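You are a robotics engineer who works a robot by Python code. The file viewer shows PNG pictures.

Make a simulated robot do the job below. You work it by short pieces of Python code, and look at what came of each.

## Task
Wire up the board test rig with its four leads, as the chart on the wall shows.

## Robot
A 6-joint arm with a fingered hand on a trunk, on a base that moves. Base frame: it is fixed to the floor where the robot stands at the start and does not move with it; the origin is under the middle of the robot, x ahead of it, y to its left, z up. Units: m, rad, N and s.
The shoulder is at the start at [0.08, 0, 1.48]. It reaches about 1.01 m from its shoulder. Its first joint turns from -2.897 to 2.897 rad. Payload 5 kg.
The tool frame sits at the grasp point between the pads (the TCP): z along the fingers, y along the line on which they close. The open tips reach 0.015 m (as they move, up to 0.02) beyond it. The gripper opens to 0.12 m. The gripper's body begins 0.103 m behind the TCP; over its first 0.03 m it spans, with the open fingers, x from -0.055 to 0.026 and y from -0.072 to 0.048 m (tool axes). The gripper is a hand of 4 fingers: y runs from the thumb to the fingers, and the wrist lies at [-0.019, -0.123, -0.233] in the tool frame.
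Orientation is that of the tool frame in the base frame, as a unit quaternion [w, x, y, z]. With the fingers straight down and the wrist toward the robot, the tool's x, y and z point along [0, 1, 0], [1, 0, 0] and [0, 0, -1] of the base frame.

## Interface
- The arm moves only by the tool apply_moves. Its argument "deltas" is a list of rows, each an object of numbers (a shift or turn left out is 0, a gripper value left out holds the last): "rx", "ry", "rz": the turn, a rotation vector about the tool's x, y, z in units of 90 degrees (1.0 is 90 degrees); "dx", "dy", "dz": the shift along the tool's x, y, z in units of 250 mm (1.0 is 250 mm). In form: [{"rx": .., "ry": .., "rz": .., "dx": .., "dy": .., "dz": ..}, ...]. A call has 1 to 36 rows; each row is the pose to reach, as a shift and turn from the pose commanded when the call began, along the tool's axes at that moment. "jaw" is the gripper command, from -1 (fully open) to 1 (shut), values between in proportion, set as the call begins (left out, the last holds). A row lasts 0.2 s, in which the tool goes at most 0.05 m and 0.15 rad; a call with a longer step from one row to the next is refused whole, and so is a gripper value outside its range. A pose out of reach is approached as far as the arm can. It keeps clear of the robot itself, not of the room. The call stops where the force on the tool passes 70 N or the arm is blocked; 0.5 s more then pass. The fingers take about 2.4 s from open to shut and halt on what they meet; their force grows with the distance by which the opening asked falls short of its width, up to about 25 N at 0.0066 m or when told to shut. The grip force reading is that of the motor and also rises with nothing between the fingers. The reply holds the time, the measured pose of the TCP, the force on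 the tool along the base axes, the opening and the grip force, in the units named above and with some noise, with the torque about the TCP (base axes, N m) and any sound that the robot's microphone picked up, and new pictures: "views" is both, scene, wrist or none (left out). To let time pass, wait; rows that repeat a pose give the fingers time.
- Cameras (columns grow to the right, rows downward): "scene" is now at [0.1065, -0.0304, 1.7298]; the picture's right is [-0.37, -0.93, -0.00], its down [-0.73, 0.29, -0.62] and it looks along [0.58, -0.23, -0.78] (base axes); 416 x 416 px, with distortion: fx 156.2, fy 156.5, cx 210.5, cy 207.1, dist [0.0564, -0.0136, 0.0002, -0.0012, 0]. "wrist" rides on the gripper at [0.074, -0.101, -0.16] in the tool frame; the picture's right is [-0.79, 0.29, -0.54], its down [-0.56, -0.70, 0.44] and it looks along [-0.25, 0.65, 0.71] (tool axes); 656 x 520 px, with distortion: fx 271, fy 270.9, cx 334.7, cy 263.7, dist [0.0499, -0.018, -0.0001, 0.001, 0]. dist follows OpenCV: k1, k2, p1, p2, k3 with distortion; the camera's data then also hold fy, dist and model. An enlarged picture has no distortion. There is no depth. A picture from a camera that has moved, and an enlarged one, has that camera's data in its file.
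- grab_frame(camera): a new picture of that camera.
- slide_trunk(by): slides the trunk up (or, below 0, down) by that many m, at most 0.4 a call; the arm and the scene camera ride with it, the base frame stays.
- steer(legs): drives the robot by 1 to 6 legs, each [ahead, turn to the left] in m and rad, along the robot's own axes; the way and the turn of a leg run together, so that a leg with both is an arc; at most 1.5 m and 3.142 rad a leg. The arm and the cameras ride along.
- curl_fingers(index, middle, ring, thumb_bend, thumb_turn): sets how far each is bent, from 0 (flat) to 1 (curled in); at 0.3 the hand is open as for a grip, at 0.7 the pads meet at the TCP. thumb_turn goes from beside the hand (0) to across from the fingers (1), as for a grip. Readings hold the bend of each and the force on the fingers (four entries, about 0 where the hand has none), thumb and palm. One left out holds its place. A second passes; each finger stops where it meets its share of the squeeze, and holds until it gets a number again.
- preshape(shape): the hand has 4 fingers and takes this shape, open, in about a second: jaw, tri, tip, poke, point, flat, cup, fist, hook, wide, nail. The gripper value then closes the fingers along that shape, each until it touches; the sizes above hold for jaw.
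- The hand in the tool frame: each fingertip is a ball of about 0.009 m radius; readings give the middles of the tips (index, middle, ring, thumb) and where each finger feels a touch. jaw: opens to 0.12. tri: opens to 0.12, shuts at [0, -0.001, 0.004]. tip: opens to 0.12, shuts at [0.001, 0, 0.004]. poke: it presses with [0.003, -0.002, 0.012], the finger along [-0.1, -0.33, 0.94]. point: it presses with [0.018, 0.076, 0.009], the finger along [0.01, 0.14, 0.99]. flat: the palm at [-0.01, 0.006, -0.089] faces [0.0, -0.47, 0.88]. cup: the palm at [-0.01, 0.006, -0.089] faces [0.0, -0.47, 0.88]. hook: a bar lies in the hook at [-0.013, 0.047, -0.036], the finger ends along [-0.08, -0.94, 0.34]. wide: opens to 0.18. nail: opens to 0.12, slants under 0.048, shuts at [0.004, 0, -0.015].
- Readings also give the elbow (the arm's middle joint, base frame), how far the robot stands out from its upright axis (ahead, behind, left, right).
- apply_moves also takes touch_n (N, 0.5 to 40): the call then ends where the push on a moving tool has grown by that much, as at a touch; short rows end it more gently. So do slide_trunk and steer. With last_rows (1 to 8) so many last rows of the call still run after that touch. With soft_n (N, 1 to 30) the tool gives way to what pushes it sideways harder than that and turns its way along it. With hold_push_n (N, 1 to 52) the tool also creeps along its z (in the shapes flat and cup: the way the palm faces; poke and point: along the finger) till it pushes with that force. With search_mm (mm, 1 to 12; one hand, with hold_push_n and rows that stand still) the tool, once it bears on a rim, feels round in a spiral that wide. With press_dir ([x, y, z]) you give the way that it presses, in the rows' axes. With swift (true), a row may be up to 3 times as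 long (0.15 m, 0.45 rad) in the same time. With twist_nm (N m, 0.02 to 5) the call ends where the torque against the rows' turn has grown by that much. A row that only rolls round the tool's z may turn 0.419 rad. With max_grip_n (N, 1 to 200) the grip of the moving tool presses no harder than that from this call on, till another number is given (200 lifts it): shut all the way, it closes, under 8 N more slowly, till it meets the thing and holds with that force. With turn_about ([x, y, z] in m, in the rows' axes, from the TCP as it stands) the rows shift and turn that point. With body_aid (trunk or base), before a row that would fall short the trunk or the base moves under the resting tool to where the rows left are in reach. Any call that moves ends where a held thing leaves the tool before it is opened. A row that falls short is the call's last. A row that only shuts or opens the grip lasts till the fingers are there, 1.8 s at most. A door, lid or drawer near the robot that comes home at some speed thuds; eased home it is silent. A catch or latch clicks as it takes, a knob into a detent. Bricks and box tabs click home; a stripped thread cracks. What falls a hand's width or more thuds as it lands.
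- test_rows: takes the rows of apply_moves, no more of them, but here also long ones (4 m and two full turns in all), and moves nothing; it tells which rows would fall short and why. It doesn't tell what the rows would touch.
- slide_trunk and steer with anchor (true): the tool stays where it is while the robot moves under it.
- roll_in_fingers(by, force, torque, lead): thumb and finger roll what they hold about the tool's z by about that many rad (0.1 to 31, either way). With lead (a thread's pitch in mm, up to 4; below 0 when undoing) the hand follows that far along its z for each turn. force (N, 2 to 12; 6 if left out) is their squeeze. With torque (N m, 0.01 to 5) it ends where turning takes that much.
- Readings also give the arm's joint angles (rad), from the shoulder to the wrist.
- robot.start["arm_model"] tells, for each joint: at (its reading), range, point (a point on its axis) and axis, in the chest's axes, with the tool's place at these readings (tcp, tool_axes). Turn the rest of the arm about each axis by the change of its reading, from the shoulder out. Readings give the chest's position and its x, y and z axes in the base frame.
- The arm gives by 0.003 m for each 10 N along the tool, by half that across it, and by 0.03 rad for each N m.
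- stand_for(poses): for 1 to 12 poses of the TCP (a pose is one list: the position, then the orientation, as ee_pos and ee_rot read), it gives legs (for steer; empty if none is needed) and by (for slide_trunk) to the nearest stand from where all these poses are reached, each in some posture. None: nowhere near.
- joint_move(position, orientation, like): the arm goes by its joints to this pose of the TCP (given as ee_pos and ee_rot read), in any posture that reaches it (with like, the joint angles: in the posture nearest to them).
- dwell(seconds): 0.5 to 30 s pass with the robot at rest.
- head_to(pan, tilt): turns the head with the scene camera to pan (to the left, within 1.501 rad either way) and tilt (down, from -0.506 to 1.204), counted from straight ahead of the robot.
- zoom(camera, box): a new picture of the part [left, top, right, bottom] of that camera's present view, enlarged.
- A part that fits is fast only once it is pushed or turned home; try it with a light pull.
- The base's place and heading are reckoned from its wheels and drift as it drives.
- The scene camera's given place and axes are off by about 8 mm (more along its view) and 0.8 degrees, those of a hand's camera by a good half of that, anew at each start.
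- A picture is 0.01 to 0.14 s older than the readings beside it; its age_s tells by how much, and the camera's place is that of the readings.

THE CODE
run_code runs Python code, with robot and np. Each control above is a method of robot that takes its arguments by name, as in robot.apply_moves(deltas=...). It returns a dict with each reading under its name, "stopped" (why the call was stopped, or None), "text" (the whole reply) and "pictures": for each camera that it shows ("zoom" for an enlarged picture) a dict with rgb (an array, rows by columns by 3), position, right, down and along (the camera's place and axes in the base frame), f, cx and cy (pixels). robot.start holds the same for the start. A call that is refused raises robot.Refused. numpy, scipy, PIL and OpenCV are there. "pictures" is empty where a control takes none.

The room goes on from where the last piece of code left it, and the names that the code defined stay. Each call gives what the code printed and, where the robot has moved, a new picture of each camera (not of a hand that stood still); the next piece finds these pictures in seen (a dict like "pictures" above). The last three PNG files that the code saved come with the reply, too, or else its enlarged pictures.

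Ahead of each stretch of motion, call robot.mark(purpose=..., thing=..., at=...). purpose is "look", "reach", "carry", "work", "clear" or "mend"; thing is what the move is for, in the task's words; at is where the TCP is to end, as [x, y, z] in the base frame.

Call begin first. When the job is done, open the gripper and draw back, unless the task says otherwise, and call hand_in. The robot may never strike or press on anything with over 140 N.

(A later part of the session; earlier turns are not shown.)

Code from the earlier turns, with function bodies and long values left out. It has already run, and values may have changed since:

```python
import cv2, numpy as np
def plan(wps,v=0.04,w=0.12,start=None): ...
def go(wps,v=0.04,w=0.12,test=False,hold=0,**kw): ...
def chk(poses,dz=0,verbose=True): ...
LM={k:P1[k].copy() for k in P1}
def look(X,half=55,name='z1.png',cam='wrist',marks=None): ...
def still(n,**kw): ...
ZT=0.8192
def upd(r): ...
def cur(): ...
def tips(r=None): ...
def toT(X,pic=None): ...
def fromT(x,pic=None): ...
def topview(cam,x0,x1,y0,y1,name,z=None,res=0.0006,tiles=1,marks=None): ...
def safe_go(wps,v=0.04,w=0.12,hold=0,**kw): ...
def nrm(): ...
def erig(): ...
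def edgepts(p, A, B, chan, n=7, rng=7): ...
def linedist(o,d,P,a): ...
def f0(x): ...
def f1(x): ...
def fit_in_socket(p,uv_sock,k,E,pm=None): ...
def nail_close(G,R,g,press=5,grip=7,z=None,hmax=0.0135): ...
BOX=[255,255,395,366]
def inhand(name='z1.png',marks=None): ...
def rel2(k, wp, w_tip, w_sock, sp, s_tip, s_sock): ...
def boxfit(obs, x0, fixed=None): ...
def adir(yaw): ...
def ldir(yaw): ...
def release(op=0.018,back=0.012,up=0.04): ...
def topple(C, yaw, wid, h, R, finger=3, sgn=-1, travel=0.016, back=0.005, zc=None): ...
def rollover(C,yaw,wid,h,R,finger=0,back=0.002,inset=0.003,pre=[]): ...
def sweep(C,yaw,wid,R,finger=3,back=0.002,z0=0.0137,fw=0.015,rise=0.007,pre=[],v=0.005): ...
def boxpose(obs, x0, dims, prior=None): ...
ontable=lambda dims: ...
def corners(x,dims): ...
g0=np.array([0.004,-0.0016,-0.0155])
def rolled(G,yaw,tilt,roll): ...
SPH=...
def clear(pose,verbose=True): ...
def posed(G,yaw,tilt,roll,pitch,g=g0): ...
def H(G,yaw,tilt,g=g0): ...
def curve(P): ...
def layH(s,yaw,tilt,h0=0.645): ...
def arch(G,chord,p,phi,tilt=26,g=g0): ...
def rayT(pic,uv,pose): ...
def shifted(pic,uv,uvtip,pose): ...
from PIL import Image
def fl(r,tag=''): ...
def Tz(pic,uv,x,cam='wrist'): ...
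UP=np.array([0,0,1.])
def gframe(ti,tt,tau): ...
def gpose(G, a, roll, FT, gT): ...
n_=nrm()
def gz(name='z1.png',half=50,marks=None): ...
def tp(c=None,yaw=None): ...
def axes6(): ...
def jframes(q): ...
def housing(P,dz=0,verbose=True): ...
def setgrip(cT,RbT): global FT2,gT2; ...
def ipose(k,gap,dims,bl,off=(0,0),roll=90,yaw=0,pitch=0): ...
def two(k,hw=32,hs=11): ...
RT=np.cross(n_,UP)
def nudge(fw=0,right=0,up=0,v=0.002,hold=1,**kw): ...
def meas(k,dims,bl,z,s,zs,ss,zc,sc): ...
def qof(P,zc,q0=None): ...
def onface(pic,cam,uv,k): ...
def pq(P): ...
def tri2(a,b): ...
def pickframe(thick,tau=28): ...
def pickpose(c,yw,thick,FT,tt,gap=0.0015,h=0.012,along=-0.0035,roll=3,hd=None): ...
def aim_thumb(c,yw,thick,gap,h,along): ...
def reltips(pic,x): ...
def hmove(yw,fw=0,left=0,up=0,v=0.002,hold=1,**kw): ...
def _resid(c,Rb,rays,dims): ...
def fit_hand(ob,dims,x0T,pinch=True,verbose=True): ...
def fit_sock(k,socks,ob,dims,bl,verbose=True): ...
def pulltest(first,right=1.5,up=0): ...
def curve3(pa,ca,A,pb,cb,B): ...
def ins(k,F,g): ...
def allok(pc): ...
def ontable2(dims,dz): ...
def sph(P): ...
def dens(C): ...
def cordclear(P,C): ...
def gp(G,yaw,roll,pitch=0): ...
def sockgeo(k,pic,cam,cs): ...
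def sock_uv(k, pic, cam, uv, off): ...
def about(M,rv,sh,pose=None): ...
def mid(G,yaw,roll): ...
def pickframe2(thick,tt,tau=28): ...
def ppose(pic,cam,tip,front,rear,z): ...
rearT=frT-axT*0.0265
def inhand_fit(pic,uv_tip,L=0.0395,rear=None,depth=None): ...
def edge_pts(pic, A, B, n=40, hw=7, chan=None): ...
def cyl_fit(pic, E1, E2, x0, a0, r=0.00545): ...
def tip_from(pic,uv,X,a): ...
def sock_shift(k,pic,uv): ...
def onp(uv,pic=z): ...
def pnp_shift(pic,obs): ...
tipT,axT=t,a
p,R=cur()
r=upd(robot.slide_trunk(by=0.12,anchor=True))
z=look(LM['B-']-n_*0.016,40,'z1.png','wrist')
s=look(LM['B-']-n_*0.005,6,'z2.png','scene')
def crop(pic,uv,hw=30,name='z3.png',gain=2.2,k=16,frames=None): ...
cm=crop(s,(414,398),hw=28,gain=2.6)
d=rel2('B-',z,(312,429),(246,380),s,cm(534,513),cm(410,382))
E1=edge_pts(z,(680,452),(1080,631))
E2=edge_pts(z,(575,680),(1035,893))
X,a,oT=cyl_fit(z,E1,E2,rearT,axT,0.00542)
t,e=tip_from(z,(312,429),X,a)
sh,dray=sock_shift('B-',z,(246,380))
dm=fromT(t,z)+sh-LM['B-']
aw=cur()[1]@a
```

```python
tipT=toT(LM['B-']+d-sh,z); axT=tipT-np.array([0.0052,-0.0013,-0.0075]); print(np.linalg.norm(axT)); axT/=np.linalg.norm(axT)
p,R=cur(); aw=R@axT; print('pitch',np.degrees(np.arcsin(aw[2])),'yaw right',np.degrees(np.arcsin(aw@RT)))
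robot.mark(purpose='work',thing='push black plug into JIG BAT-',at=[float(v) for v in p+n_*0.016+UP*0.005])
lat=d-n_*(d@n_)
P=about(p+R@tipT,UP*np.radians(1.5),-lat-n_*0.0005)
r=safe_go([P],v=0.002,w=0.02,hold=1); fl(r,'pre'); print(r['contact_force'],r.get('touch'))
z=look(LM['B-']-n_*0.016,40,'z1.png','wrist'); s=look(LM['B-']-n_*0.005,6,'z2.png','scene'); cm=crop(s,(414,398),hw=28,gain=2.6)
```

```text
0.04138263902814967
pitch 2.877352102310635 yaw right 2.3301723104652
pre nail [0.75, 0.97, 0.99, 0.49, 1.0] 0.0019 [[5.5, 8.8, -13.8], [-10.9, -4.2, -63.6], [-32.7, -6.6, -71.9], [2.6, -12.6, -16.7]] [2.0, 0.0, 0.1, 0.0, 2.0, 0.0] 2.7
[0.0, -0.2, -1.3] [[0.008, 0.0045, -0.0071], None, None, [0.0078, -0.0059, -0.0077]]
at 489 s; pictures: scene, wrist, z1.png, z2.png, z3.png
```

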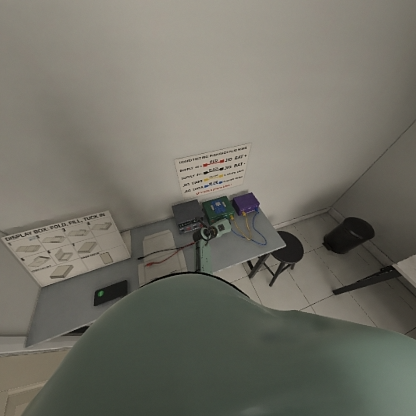

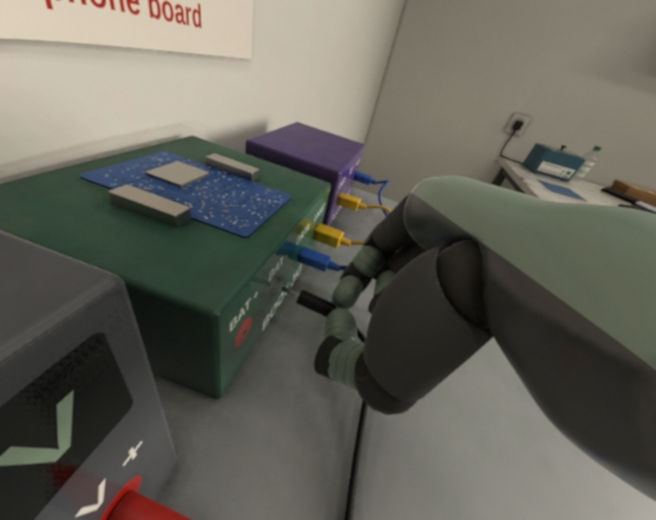

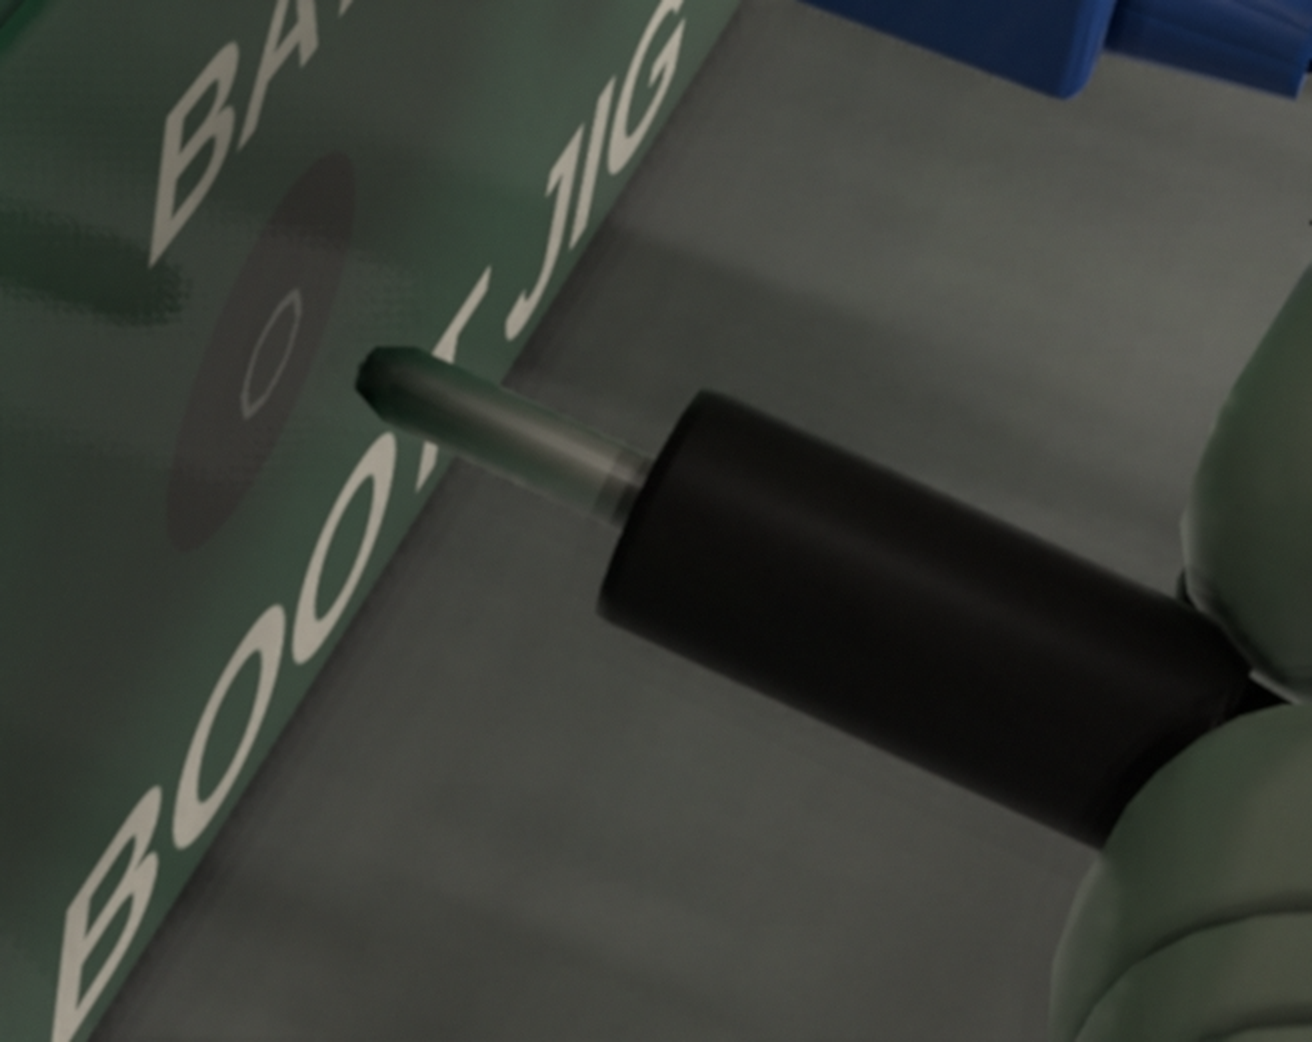

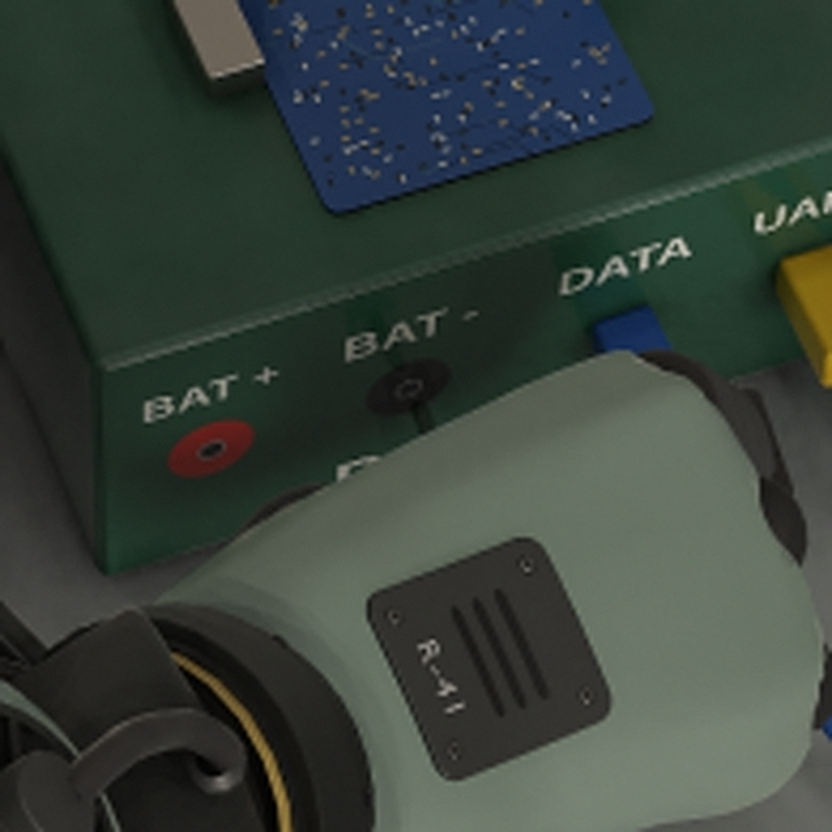

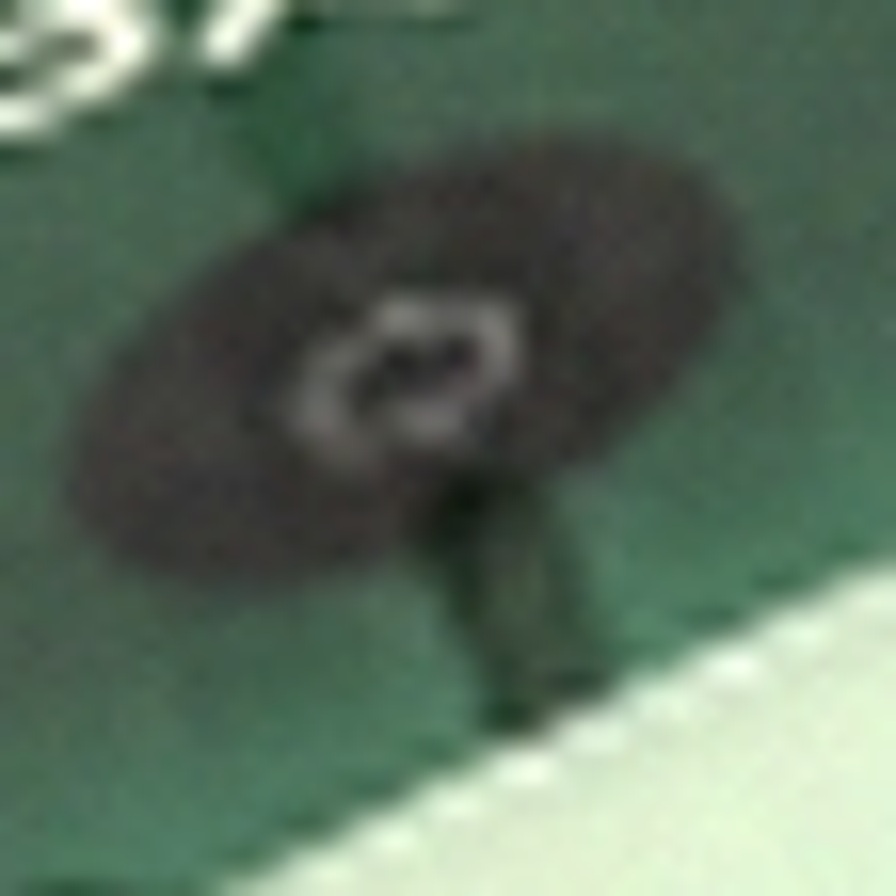

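```python
d=rel2('B-',z,(357,373),(271,354),s,cm(470,482),cm(410,380))
d_=rel2('B-',z,(357,373),(271,354),s,cm(466,470),cm(410,380))
```

```text
two cameras: gap 3.8 left -0.1 up 0.7 [0.0, 0.0]
two cameras: gap 3.8 left 0.0 up 0.9 [0.0002, 0.0002]
at 489 s; pictures: none, as the robot has not moved
```

```python
p,R=cur(); e=-UP*0.0006
r=go([(p+n_*0.003+e,R),(p+n_*0.0095+e*0.3,R)],v=0.0015,hold=1,touch_n=3.5)
F=np.array(r['contact_force']); print(r['stopped'],'F fw %.1f right %.1f up %.1f'%(F@n_,F@RT,F[2]),r['finger forces'],r.get('touch'),r.get('sound'),(cur()[0]-p)*1e3,r['opening'])
z=look(LM['B-']-n_*0.016,40,'z1.png','wrist')
```

```text
None F fw -2.4 right -0.7 up 0.1 [5.7, 0.0, 0.1, 0.1, 6.0, 0.0] [[0.0072, 0.0038, -0.0063], None, None, [0.0071, -0.0071, -0.0076]] None [ 7.5465 -0.2429  0.4713] 0.0011
at 491 s; pictures: scene, wrist, z1.png
```

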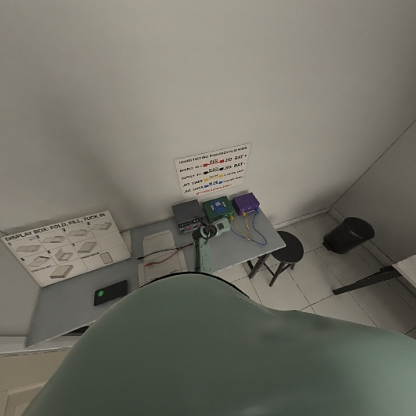

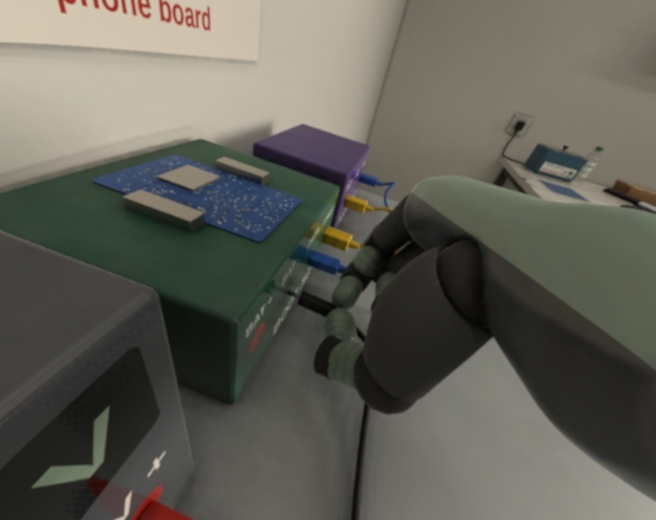

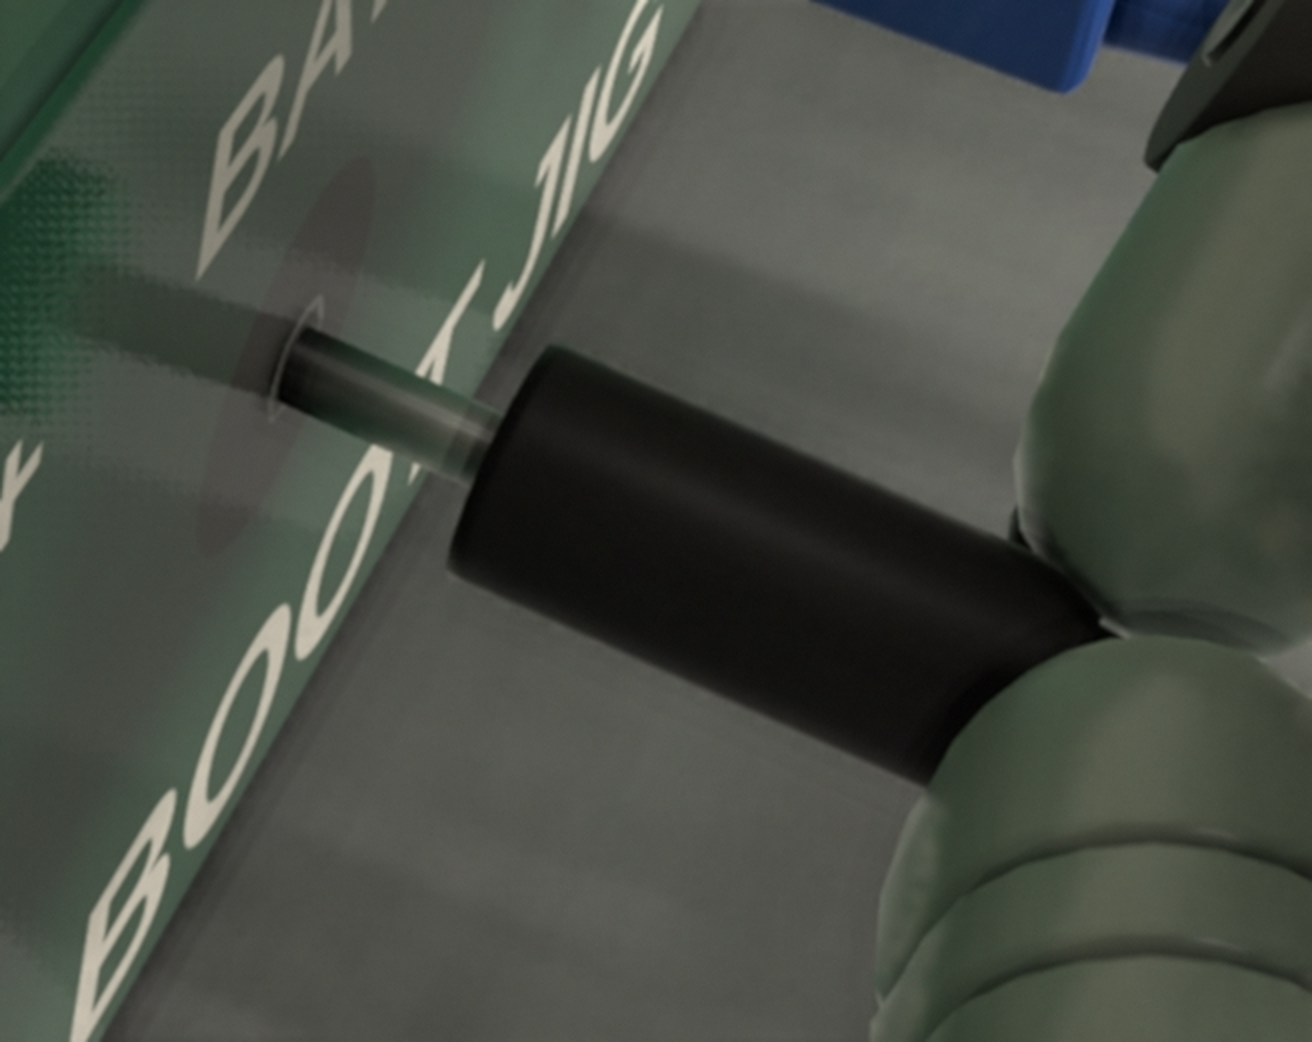

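```python
r=nudge(13,0,1.0,v=0.002,hold=1,touch_n=10,max_grip_n=12,jaw=1); print(r.get('touch'),r['opening'])
z=look(LM['B-']-n_*0.016,40,'z1.png','wrist')
```

```text
None F fw -6.4 right 0.5 up 0.8 moved [12.1  2.2  0. ] [11.1, 0.0, 0.1, 0.0, 11.6, 0.0] [[6.3, 9.2, -13.8], [2.5, -12.1, -16.4]] None
[[0.0016, 0.0034, -0.006], None, None, [0.0024, -0.007, -0.007]] 0.0008
at 493 s; pictures: scene, wrist, z1.png
```

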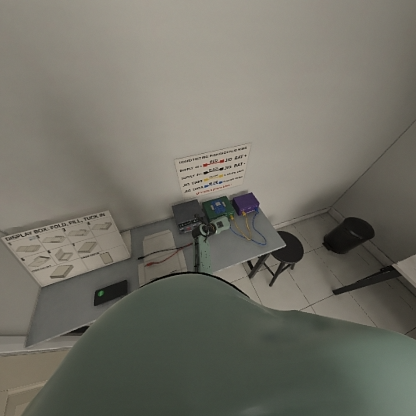

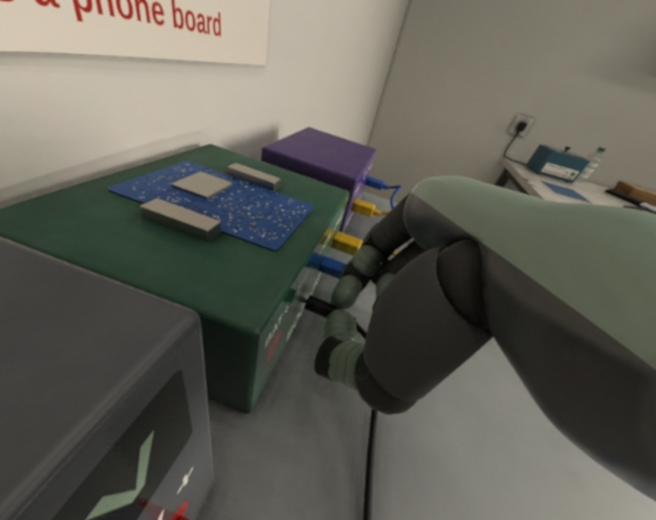

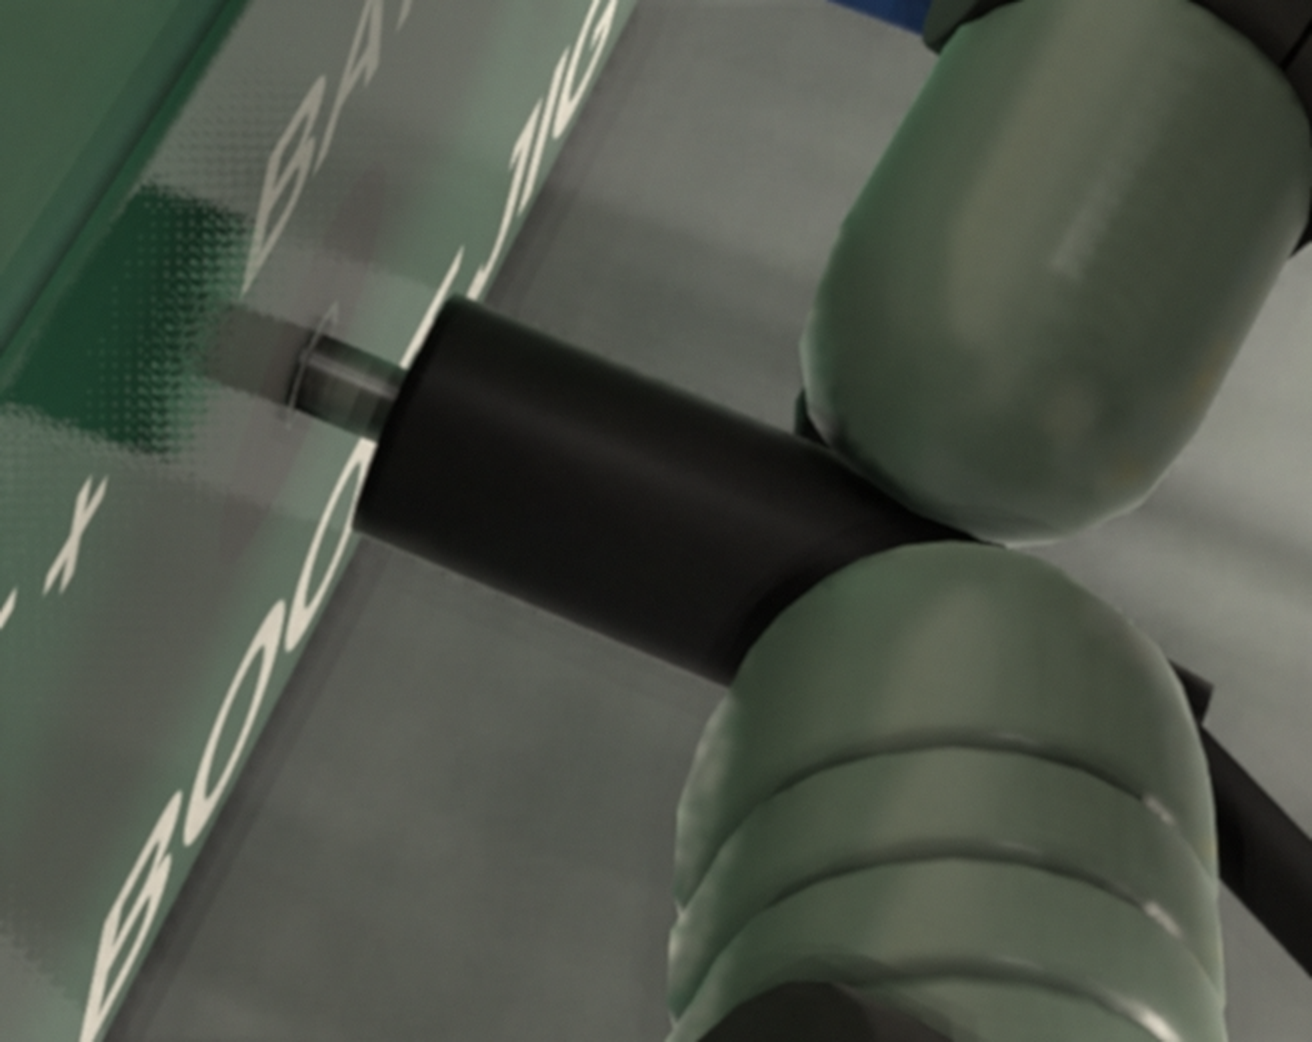

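```python
r=still(3,max_grip_n=24,jaw=1); fl(r,'g24'); F=np.array(r['contact_force']); print('F fw %.1f right %.1f up %.1f'%(F@n_,F@RT,F[2]),r.get('touch'))
if min(r['finger forces'][0],r['finger forces'][4])>14 and abs(F[2])<5:
    r=nudge(7,0,0,v=0.002,hold=1,touch_n=10); print(r.get('touch'),r['opening'])
z=look(LM['B-']-n_*0.016,40,'z1.png','wrist')
```

```text
g24 nail [0.75, 1.0, 1.0, 0.5, 1.0] 0.0007 [[6.3, 9.8, -14.1], [-11.4, -3.3, -68.3], [-33.4, -4.4, -76.9], [2.3, -12.9, -15.5]] [23.7, 0.1, 0.0, 0.1, 23.4, 0.0] 24.0
F fw -4.6 right 0.8 up 0.8 [[0.0024, 0.0034, -0.0068], None, None, [0.0009, -0.0063, -0.0075]]
None F fw -11.4 right -0.2 up 2.6 moved [ 5.2  1.1 -1. ] [24.5, 0.0, 0.1, 0.1, 25.0, 0.1] [[6.3, 9.8, -14.1], [2.3, -12.9, -15.5]] None
[[0.0018, 0.0035, -0.0065], None, None, [0.0012, -0.0055, -0.0082]] 0.0009
at 496 s; pictures: scene, wrist, z1.png
```

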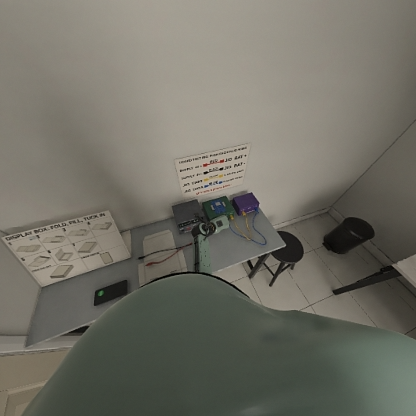

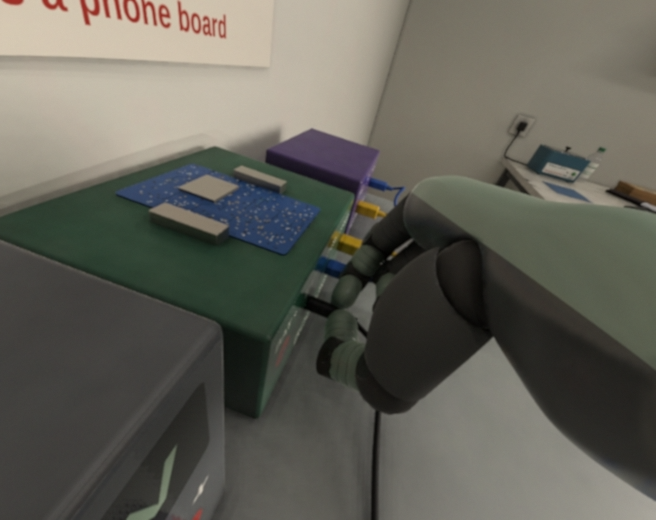

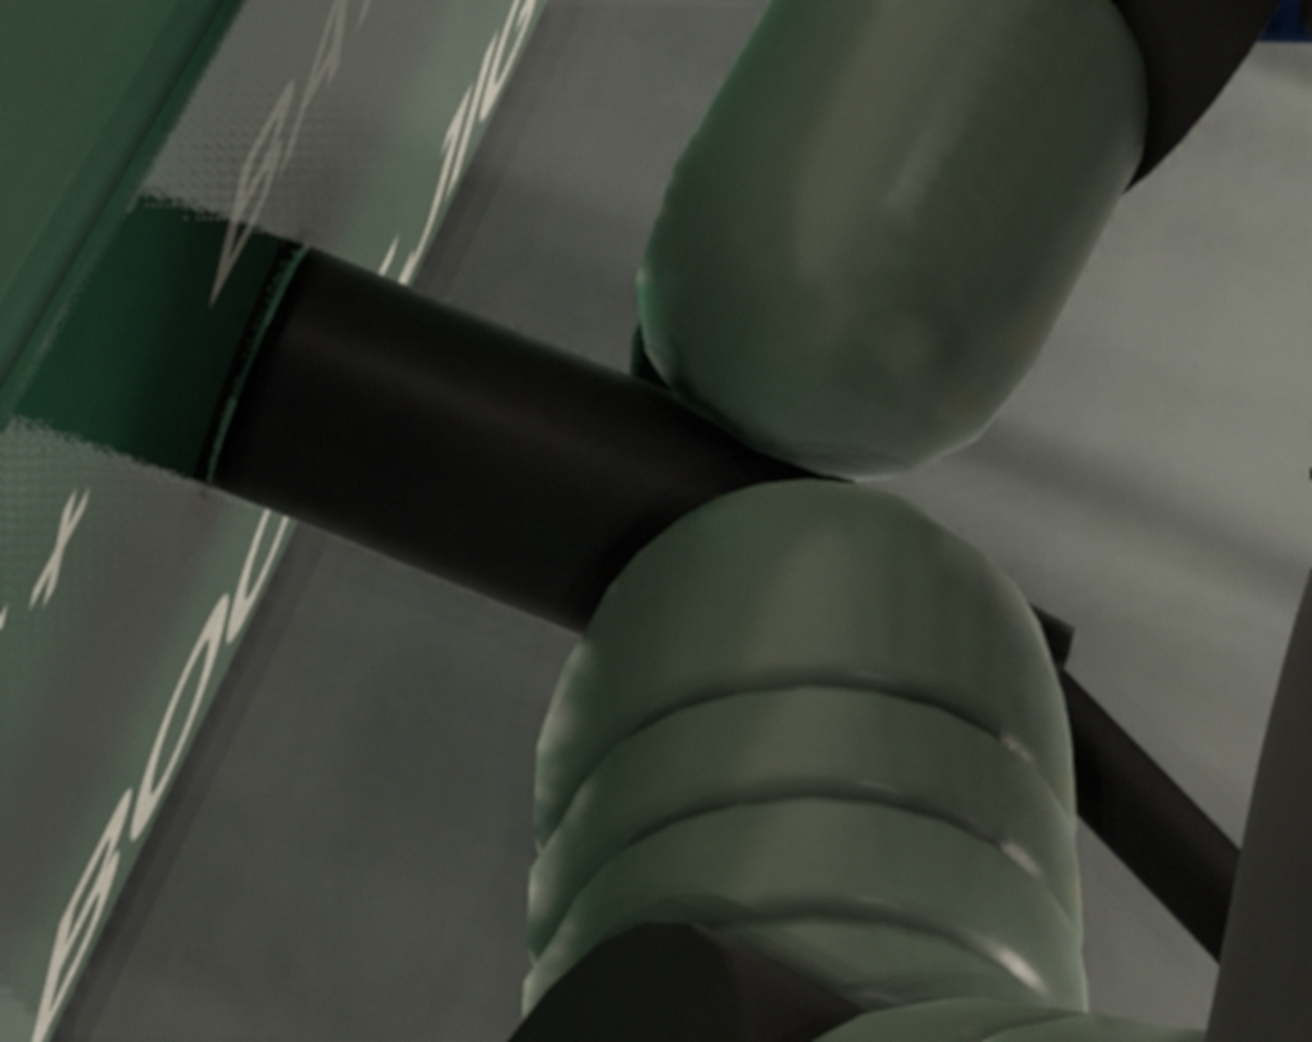

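```python
r=nudge(-4.5,0,0.5,v=0.003,hold=1)
for i in range(3):
    F=np.array(r['contact_force'])@n_
    if F>1.5: break
    r=nudge(-min(2.0,max(0.9,(2.5-F)*0.35)),0,0,v=0.003,hold=1)
z=look(LM['B-']-n_*0.016,40,'z1.png','wrist')
f=topview('scene',0.55,0.92,-0.80,0.0,'z2.png',res=0.0007,tiles=2)
```

```text
None F fw -3.9 right 0.5 up 0.1 moved [-0.7 -0.5  1.3] [23.1, 0.0, 0.0, 0.0, 22.9, 0.0] [[6.3, 9.8, -14.1], [2.3, -12.9, -15.5]] None
None F fw -3.5 right 2.0 up 0.4 moved [-3.1  0.4 -1. ] [21.3, 0.0, 0.1, 0.0, 19.1, 0.1] [[7.0, 9.3, -12.2], [5.3, -11.8, -16.0]] None
None F fw 1.1 right 0.0 up 0.3 moved [ 0.5 -0.7  0.7] [21.9, 0.0, 0.0, 0.1, 22.5, 0.0] [[4.8, 9.8, -13.1], [4.0, -11.5, -15.8]] None
None F fw 1.3 right -0.9 up 0.8 moved [-0.7 -0.6 -1.1] [20.4, 0.1, 0.0, 0.0, 22.0, 0.0] [[4.8, 9.8, -13.1], [4.9, -12.2, -16.4]] None
at 498 s; pictures: scene, wrist, z1.png, z2.png
```

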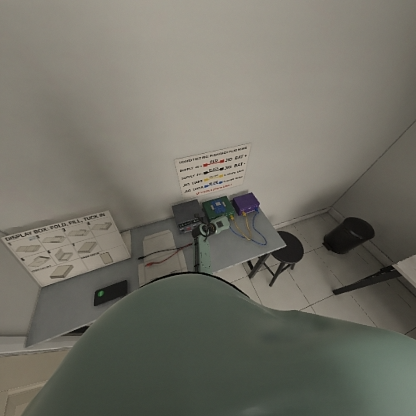

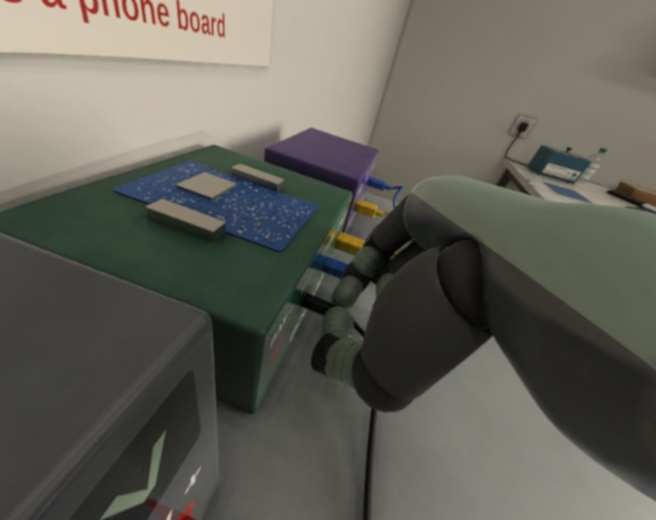

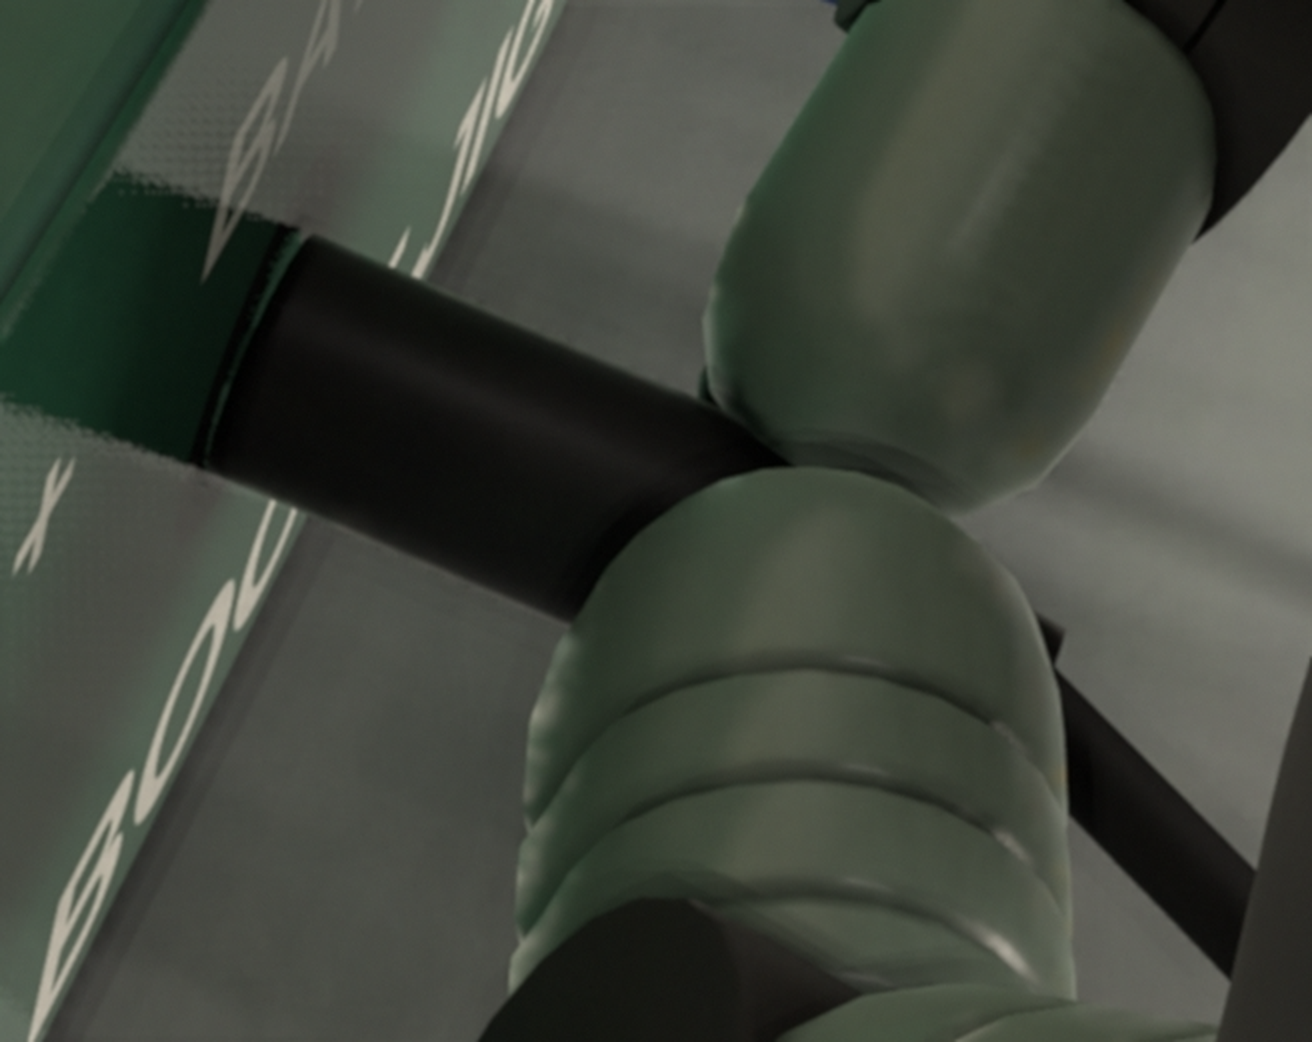

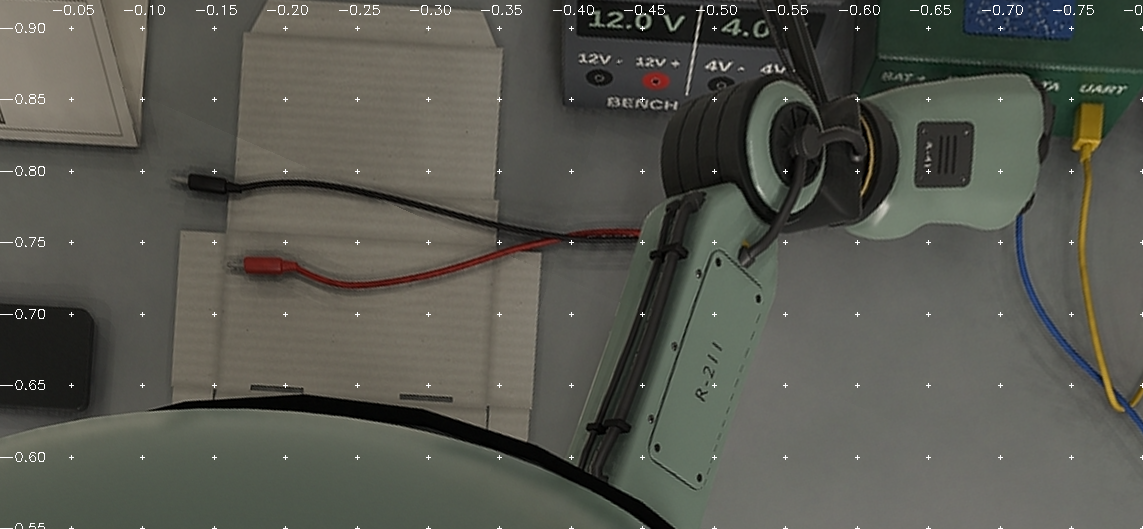

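```python
r=nudge(-1.2,0,0,v=0.003,hold=1)
z=look(LM['B-']-n_*0.016,40,'z1.png','wrist')
sr=look([0.755,-0.175,0.826],11,'z2.png','scene')
```

```text
None F fw 3.2 right -1.2 up 1.2 moved [-2.6  1.3 -1.5] [19.9, 0.0, 0.0, 0.1, 20.4, 0.1] [[4.6, 9.1, -13.6], [6.6, -11.9, -15.8]] None
at 499 s; pictures: scene, wrist, z1.png, z2.png
```

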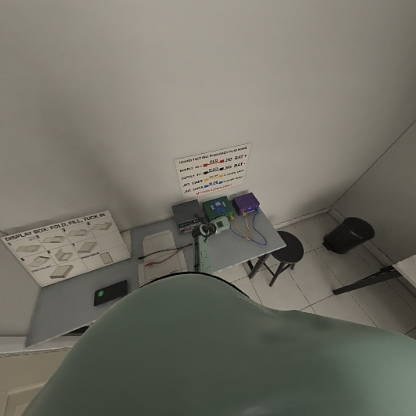

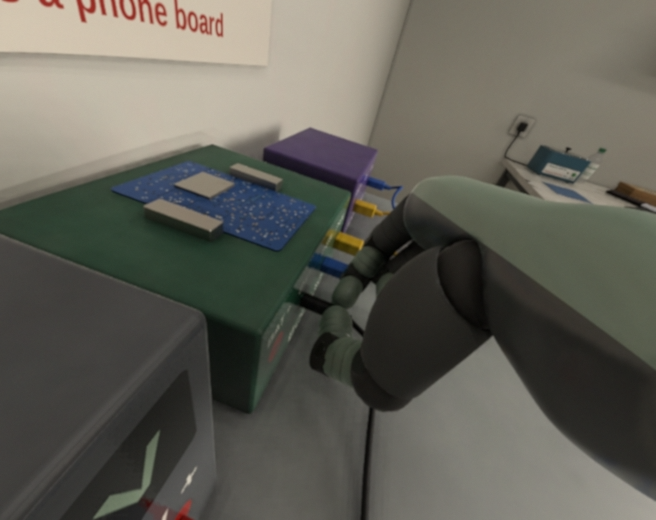

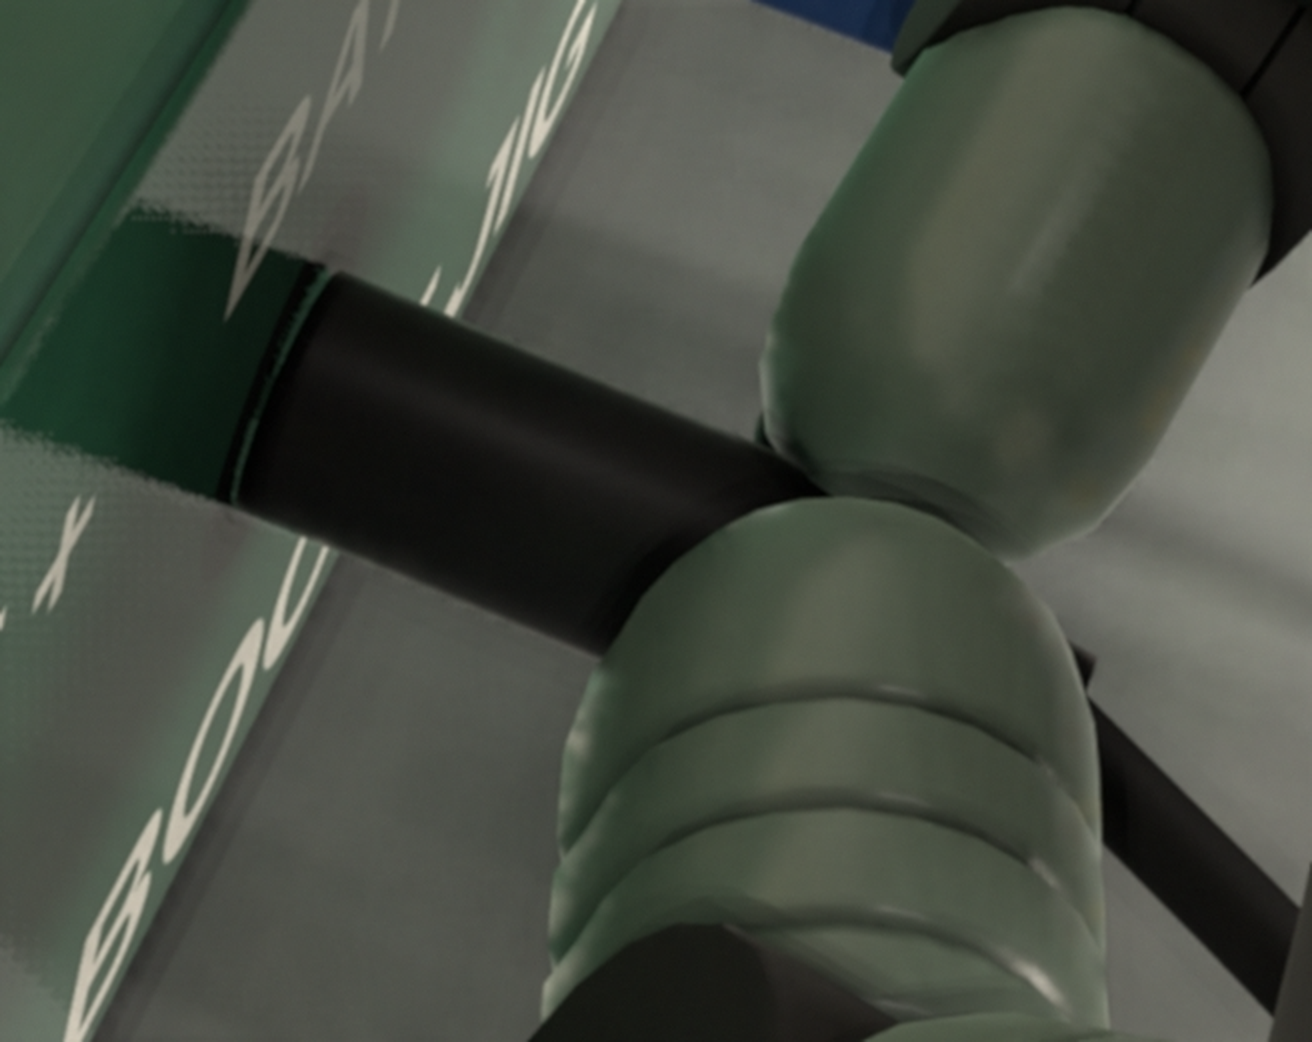

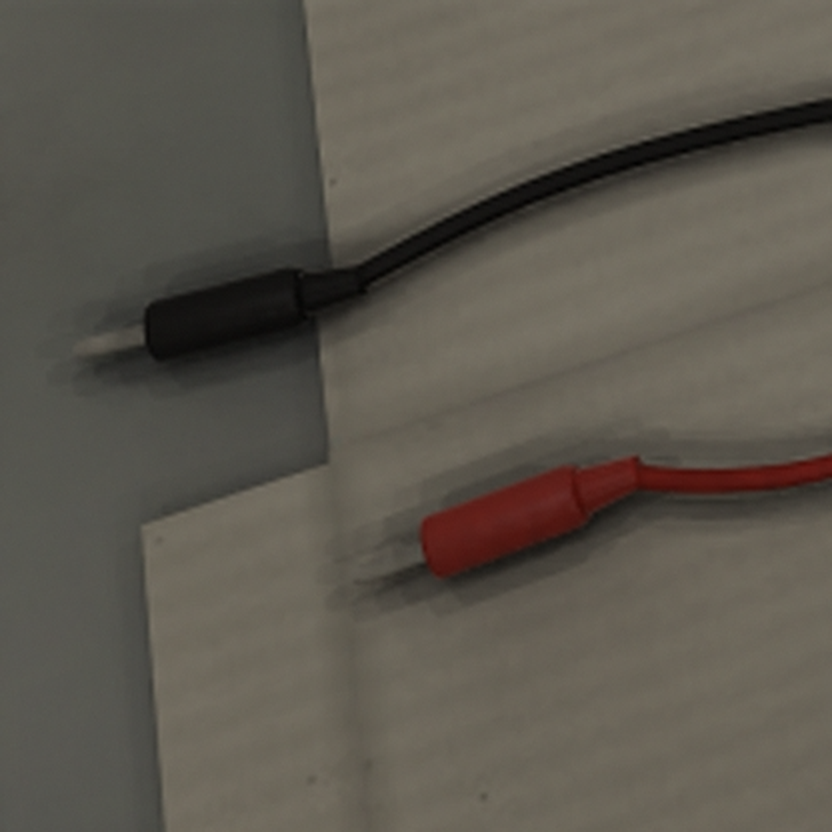

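```python
print(cur()); print(tips()); print(BOX)
```

```text
(array([ 0.8003, -0.659 ,  0.8487]), array([[ 0.9158, -0.0509,  0.3983],
       [ 0.0386, -0.9762, -0.2135],
       [ 0.3997,  0.2108, -0.8921]]))
[[ 0.7987 -0.6648  0.8646]
 [ 0.7629 -0.6417  0.9044]
 [ 0.7394 -0.6383  0.9047]
 [ 0.8007 -0.6438  0.8629]]
[255, 255, 395, 366]
at 499 s; pictures: none, as the robot has not moved
```

```python
tv=topview('scene',0.55,0.90,-0.72,-0.08,'top.png',res=0.0006,tiles=2)
print(g0, mid(), SPH, LM)
```

```text
Traceback (most recent call last):
  File "code323", line 2, in <module>
    print(g0, mid(), SPH, LM)
              ~~~^^
TypeError: mid() missing 3 required positional arguments: 'G', 'yaw', and 'roll'
at 499 s; pictures: top.png
```

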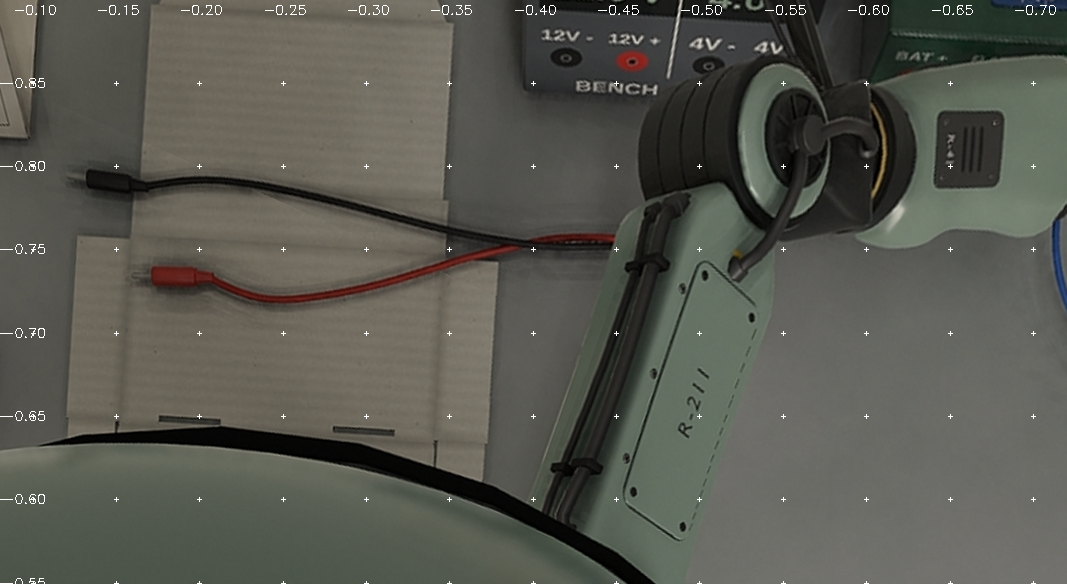

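```python
print(g0, {k:(np.round(c,3).tolist(),r) for k,(c,r) in SPH.items()})
sr2=look(np.array([0.735,-0.185,ZT+0.007]),9,'z1.png','scene')
print(sr2['rgb'].shape)
p,R=cur()
Gr=np.array([0.735,-0.197,ZT+0.0565])
Hr=H(Gr,91,27)
wp=[(p-nrm()*0.012*0.4+[0,0,0.016],R),(p-nrm()*0.012+[0,0,0.04],R),H([0.745,-0.58,ZT+0.12],12,27),H([0.73,-0.36,ZT+0.12],60,27),Hr]
pc=plan(wp,0.04,0.12);chk(pc);allok(pc)
for P in pc[::2]: print(P[0].round(3),end=' ');clear(P);print()
```

```text
[ 0.004  -0.0016 -0.0155] {'iTip': ([0.005, 0.011, -0.014], 0.009), 'iDIP': ([0.005, 0.03, -0.021], 0.0115), 'iPIP': ([0.007, 0.047, -0.04], 0.012), 'iMCP': ([0.012, 0.036, -0.085], 0.015), 'tTip': ([0.003, -0.014, -0.016], 0.009), 'tIP': ([0.0, -0.038, -0.021], 0.012), 'tMCP': ([0.0, -0.056, -0.052], 0.015), 'mPIP': ([-0.013, 0.03, -0.04], 0.012), 'rPIP': ([-0.037, 0.024, -0.045], 0.012), 'mDIP': ([-0.012, 0.003, -0.043], 0.011), 'rDIP': ([-0.035, 0.0, -0.052], 0.011), 'rMCP': ([-0.045, 0.035, -0.09], 0.015), 'tBase': ([0.0, -0.05, -0.1], 0.022), 'cam': ([0.074, -0.101, -0.16], 0.025), 'cuff': ([-0.015, -0.07, -0.165], 0.042), 'wrist': ([-0.019, -0.123, -0.233], 0.055)}
(416, 416, 3)
n 17 worst 0.0 min [-0.17 -0.27  1.54 -0.8  -1.15  0.18] max [ 0.35  0.08  2.12  0.36 -0.98  1.61] end [-0.17 -0.15  1.83  0.36 -0.98  0.18]
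every row is in reach
[ 0.795 -0.659  0.868] table tIP 47  box iTip 24 
[ 0.766 -0.629  0.914] table tIP 97  box iTip 65 
[ 0.746 -0.565  0.924] table iTip 111  box iTip 77 
[ 0.74  -0.504  0.924] table iTip 111  box iPIP 72 
[ 0.735 -0.441  0.924] table iTip 111  box iPIP 70 
[ 0.733 -0.374  0.924] table iTip 111  box iPIP 68 
[ 0.733 -0.305  0.914] table iTip 101  box iPIP 84 
[ 0.735 -0.234  0.881] table iTip 68  box rMCP 99 
[ 0.737 -0.193  0.86 ] table iTip 47  box rMCP 127
at 499 s; pictures: scene, wrist, z1.png
```

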